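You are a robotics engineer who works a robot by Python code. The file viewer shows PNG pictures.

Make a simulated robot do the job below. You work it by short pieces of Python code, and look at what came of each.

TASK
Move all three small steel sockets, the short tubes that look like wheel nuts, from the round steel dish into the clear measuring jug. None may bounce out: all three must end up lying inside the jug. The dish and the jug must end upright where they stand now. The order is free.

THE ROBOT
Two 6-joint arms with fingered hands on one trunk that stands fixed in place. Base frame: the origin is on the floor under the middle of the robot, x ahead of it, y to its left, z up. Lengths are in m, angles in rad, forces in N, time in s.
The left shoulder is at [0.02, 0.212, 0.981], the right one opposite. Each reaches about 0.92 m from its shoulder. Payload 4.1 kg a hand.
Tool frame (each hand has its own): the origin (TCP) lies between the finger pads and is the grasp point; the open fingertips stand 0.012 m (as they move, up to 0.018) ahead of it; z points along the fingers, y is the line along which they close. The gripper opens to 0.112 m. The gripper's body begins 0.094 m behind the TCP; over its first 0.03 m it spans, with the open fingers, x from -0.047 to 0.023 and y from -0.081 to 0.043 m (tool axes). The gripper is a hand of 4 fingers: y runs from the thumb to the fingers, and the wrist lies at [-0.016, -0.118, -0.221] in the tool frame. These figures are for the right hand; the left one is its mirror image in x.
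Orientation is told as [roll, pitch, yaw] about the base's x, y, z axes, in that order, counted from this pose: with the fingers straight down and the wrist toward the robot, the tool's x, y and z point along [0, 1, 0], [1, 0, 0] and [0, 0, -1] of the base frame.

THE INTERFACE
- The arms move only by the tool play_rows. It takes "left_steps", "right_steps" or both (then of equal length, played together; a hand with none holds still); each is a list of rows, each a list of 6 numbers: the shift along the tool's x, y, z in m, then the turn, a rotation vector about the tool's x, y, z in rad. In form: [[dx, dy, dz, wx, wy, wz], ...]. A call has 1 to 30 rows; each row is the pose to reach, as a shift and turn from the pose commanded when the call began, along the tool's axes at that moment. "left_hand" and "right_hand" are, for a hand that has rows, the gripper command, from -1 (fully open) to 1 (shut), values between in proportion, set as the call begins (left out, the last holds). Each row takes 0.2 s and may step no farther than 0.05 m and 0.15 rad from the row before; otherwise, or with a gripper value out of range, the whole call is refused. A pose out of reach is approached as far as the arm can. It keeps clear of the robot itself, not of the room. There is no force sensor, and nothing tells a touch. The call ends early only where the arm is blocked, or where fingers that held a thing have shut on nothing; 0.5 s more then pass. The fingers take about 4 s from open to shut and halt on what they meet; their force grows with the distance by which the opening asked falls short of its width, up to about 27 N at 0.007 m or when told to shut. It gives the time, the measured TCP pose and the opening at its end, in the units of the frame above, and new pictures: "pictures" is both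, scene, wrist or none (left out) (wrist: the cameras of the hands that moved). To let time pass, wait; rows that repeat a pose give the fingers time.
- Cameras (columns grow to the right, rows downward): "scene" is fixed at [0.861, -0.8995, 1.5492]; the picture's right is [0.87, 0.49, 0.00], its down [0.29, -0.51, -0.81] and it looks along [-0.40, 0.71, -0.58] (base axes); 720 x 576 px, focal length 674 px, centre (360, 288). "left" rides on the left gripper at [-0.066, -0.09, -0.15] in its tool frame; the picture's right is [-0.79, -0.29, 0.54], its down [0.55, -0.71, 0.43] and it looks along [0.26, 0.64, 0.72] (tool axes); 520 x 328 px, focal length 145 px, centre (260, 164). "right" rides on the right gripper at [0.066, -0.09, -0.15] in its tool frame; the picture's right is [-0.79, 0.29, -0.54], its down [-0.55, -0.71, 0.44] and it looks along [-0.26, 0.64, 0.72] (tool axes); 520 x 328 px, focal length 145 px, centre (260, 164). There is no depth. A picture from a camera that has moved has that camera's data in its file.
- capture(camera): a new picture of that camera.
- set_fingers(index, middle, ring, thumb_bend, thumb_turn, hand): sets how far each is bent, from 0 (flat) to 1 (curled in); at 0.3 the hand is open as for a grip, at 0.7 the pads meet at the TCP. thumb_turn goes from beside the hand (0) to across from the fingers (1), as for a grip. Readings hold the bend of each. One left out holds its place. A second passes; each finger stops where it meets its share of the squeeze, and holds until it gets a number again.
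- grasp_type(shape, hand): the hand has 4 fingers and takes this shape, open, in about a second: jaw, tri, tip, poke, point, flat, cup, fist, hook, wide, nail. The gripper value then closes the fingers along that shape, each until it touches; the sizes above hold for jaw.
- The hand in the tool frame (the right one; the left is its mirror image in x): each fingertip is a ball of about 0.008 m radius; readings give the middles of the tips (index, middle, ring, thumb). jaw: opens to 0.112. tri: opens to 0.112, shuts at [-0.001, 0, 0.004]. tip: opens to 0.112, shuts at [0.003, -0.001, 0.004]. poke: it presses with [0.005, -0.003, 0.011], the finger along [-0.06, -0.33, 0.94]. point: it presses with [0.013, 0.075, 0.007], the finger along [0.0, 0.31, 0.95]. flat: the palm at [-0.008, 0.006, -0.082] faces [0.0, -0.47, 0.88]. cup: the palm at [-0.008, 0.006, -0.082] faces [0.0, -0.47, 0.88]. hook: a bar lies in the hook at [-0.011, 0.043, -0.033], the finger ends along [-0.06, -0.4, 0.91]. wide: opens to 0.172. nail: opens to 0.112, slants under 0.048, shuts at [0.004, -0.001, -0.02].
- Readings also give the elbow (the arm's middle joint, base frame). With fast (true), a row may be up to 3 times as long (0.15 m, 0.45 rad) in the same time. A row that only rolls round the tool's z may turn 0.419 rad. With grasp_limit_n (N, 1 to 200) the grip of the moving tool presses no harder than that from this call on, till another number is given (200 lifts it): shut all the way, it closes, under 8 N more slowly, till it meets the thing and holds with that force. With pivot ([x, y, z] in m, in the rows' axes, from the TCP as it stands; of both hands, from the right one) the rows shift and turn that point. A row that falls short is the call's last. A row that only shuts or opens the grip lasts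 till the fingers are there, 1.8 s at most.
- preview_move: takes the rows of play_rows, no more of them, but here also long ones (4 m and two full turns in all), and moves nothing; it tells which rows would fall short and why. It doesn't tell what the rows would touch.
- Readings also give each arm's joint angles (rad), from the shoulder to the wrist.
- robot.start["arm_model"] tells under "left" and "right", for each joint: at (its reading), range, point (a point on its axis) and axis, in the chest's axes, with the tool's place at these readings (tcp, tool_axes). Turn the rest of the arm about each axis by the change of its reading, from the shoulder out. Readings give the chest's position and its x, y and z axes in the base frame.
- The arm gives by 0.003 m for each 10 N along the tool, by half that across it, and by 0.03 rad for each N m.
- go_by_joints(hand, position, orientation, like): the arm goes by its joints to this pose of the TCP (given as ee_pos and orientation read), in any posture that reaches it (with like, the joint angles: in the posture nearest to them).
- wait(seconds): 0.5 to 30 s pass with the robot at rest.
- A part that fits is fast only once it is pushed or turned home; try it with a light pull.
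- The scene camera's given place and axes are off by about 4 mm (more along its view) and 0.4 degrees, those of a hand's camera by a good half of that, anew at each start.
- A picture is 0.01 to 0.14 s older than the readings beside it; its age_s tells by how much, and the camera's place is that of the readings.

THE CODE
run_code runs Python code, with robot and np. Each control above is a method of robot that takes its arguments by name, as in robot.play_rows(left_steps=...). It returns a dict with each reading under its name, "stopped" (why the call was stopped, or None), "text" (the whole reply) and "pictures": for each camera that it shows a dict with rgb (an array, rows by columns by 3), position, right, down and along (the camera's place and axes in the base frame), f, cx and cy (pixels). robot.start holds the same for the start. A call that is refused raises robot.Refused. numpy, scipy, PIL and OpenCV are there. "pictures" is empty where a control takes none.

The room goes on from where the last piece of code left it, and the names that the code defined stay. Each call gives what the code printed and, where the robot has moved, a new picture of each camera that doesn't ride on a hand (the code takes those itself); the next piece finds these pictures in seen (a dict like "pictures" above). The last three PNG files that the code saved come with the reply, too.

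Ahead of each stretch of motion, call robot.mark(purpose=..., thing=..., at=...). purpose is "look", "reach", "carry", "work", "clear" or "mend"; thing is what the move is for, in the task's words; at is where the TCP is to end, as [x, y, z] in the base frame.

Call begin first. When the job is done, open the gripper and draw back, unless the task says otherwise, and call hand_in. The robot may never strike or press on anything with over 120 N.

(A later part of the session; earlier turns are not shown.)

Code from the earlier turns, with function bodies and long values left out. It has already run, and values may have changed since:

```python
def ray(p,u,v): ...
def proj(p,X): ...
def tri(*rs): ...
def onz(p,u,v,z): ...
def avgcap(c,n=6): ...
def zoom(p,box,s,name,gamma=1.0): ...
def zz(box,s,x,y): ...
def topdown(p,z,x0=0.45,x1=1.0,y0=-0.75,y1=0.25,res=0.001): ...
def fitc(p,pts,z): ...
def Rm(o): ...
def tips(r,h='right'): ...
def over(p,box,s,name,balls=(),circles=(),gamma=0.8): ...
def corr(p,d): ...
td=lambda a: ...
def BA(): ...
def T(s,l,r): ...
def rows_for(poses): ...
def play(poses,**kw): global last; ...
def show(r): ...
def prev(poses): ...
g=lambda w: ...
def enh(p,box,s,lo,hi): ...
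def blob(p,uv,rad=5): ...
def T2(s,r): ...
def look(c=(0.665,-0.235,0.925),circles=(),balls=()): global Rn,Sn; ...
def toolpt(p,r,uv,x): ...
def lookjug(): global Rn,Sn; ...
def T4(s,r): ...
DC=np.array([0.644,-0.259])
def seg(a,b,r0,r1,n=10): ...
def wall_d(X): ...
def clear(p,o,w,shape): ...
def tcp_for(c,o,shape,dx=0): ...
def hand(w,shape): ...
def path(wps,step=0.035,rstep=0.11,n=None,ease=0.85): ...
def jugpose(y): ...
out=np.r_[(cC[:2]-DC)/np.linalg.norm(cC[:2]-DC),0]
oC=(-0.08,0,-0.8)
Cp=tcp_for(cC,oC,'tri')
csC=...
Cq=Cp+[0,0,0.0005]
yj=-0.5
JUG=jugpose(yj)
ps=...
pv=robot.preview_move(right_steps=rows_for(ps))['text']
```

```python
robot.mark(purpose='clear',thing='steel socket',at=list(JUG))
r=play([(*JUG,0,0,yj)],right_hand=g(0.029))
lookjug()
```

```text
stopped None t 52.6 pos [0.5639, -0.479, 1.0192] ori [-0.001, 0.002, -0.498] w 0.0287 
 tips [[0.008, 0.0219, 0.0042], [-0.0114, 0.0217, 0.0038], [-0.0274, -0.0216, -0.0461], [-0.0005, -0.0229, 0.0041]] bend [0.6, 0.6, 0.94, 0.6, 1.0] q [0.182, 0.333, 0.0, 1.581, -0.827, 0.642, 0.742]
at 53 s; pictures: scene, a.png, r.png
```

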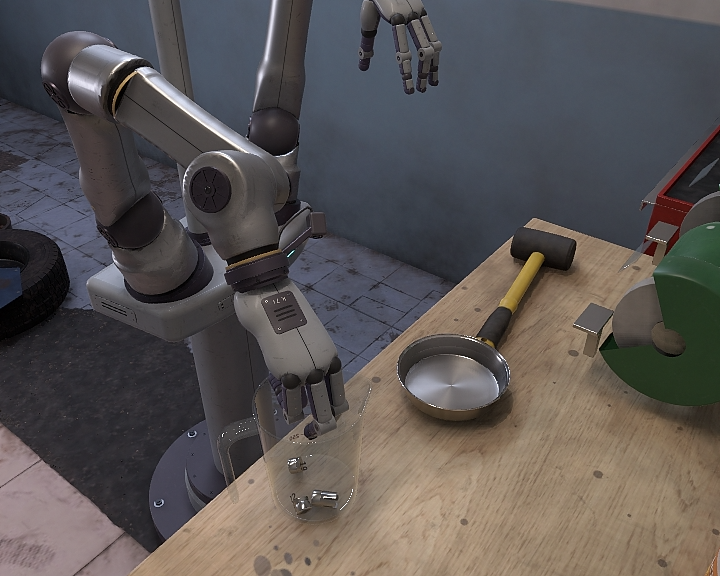

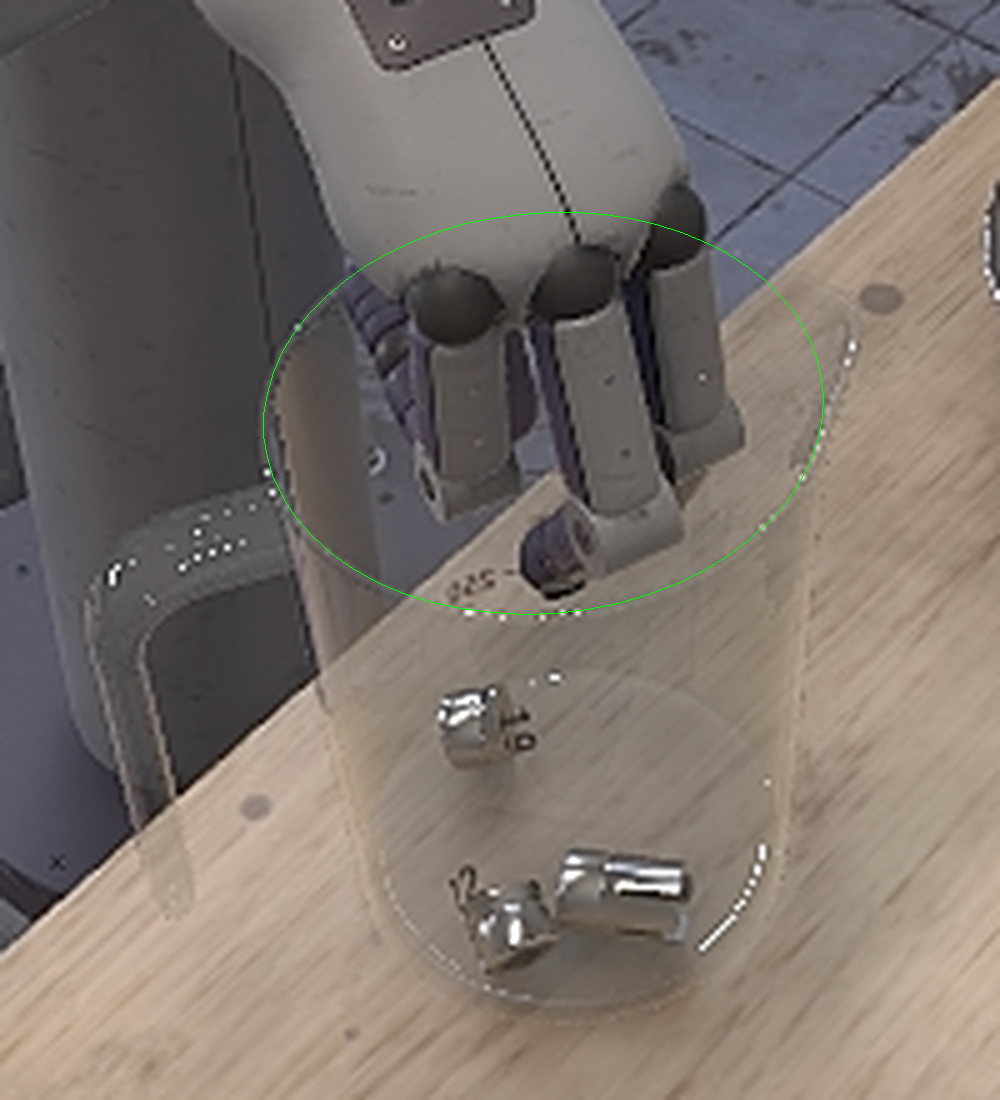

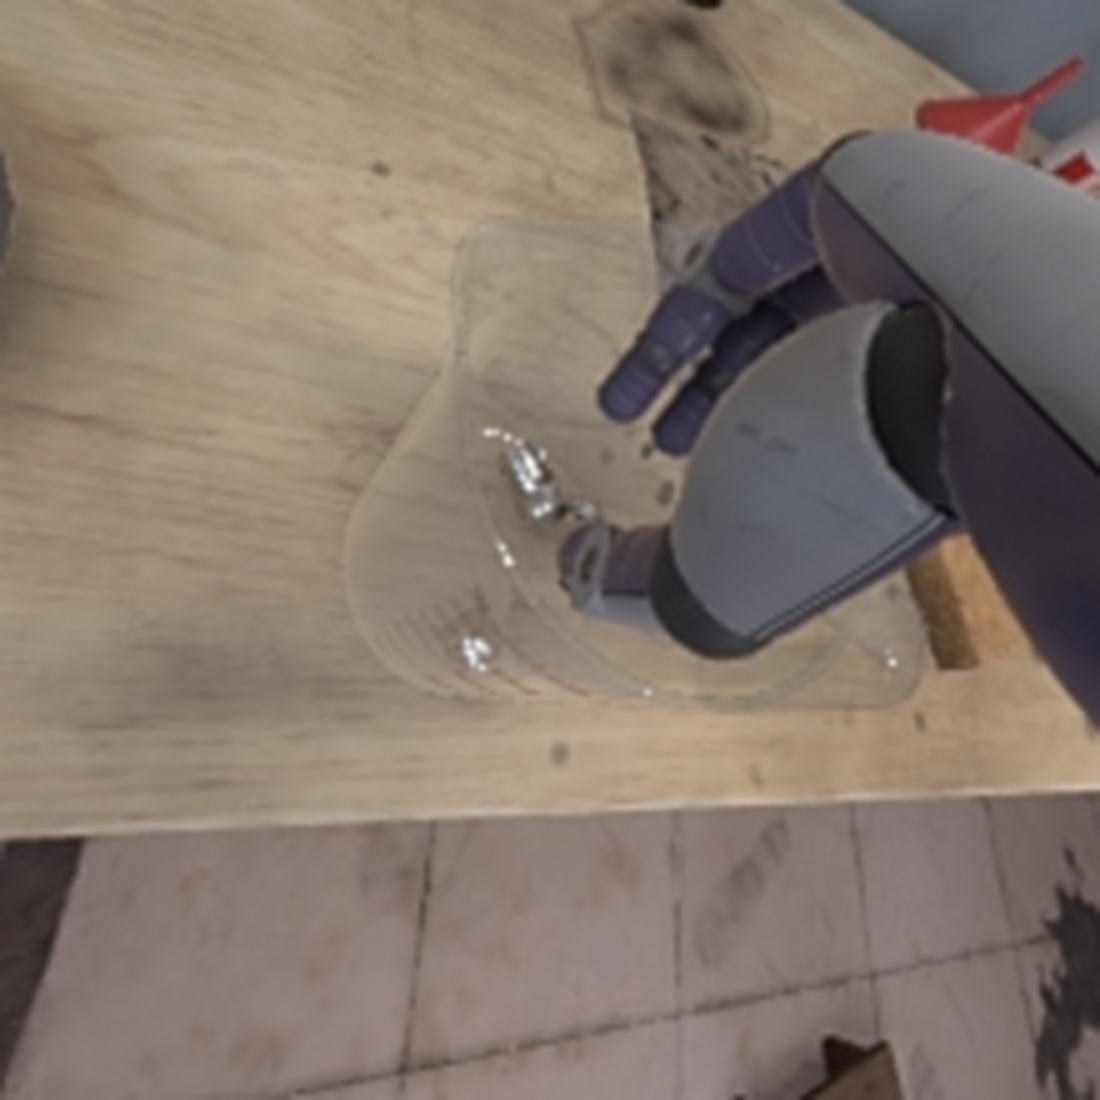

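```python
END=(0.45,-0.43,1.22)
robot.mark(purpose='clear',thing='clear measuring jug',at=list(END))
r=play(path([(JUG[0],JUG[1],1.075,0,0,yj)],n=3,ease=0.4))
r=play(path([(JUG[0]-0.015,JUG[1]+0.006,1.13,0,0,yj),(*END,0,0,-0.45)],n=12,ease=0.6),right_hand=-1)
lookjug()
over(Sn,(0,0,720,576),2,'l.png',circles=[((*DC,0.9415),0.075),((0.567,-0.484,1.044),0.0588),((0.567,-0.484,0.9035),0.046)],gamma=1)
u=proj(Rn,(0.567,-0.484,0.91)).astype(int);bx=(u[0]-45,u[1]-45,u[0]+45,u[1]+45);print(bx)
over(Rn,bx,11,'r.png',circles=[((0.567,-0.484,0.912),0.047)])
for uv in [(475,727),(515,925),(622,892)]:
    X=onz(Sn,*zz((200,320),5,*uv),0.912);print(np.round(X,3),round(float(np.linalg.norm(X[:2]-[0.567,-0.484])),3),np.round((proj(Rn,X)-bx[:2])*11))
```

```text
stopped None t 53.7 pos [0.564, -0.4803, 1.0727] ori [-0.001, 0.002, -0.498] w 0.0283 
 tips [[0.008, 0.0219, 0.0042], [-0.0115, 0.023, 0.0045], [-0.0273, -0.0207, -0.0451], [-0.0005, -0.0229, 0.0041]] bend [0.6, 0.59, 0.94, 0.6, 1.0] q [0.131, 0.321, 0.0, 1.41, -0.71, 0.808, 0.602]
stopped None t 56.5 pos [0.449, -0.4305, 1.2208] ori [0.006, 0.001, -0.449] w 0.1054 
 tips [[0.0123, 0.0627, 0.0036], [-0.0116, 0.0644, 0.0044], [-0.0273, -0.0207, -0.0451], [-0.0002, -0.0637, 0.0019]] bend [0.3, 0.3, 0.94, 0.34, 0.97] q [-0.112, 0.035, 0.0, 1.349, -0.66, 1.211, 0.515]
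(np.int64(175), np.int64(142), np.int64(265), np.int64(232))
[ 0.535 -0.476  0.912] 0.033 [469. 604.]
[ 0.574 -0.518  0.912] 0.035 [605. 493.]
[ 0.591 -0.499  0.912] 0.028 [548. 438.]
at 57 s; pictures: scene, a.png, l.png, r.png
```

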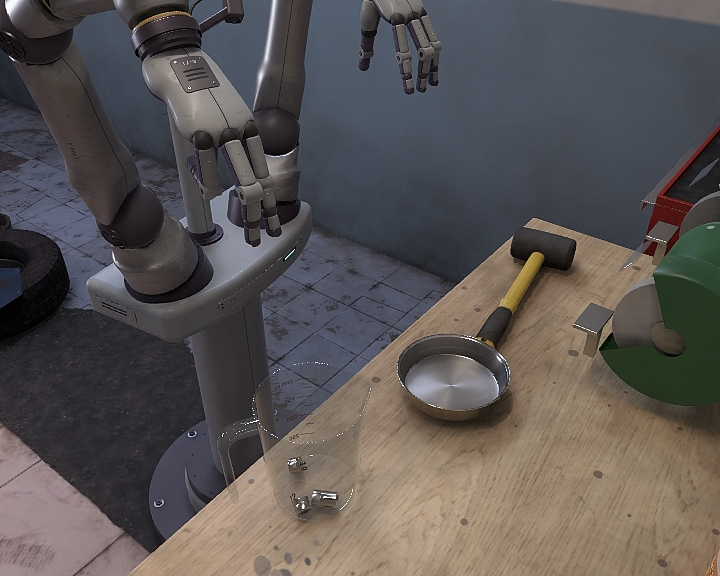

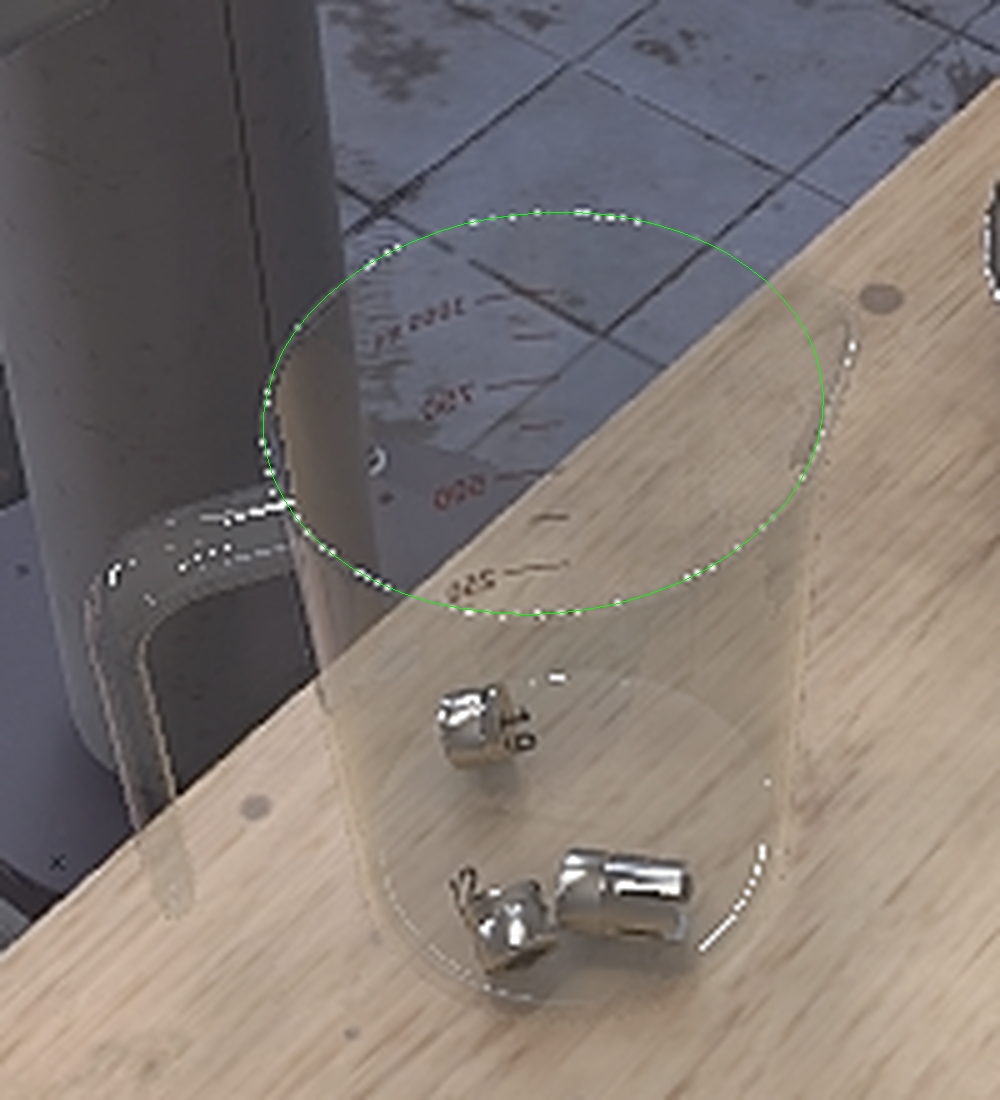

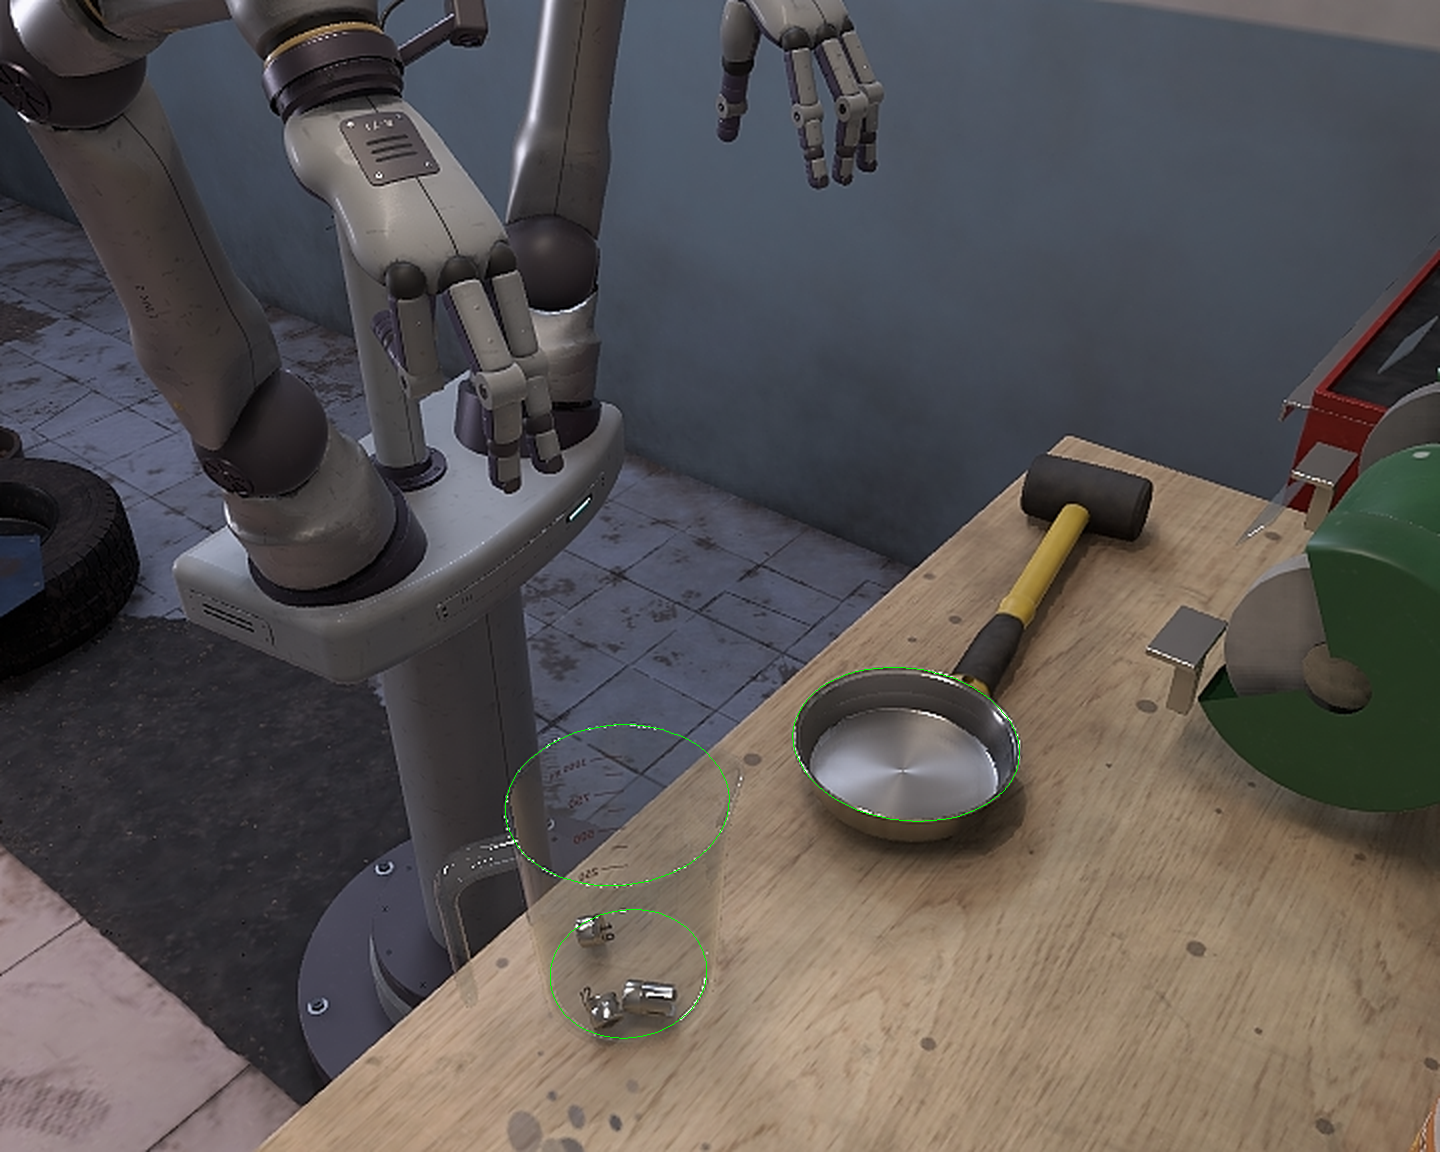

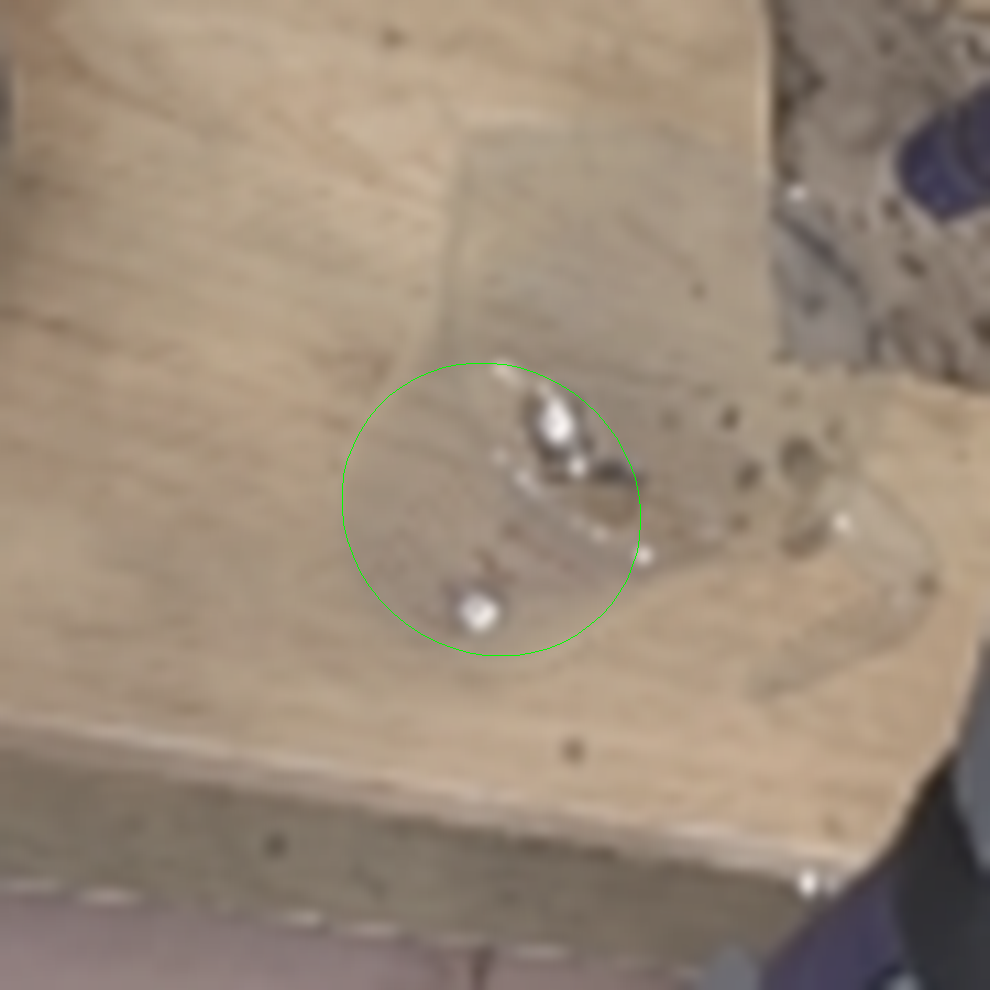

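Request:
hand_in()

```text
Handed in.
```

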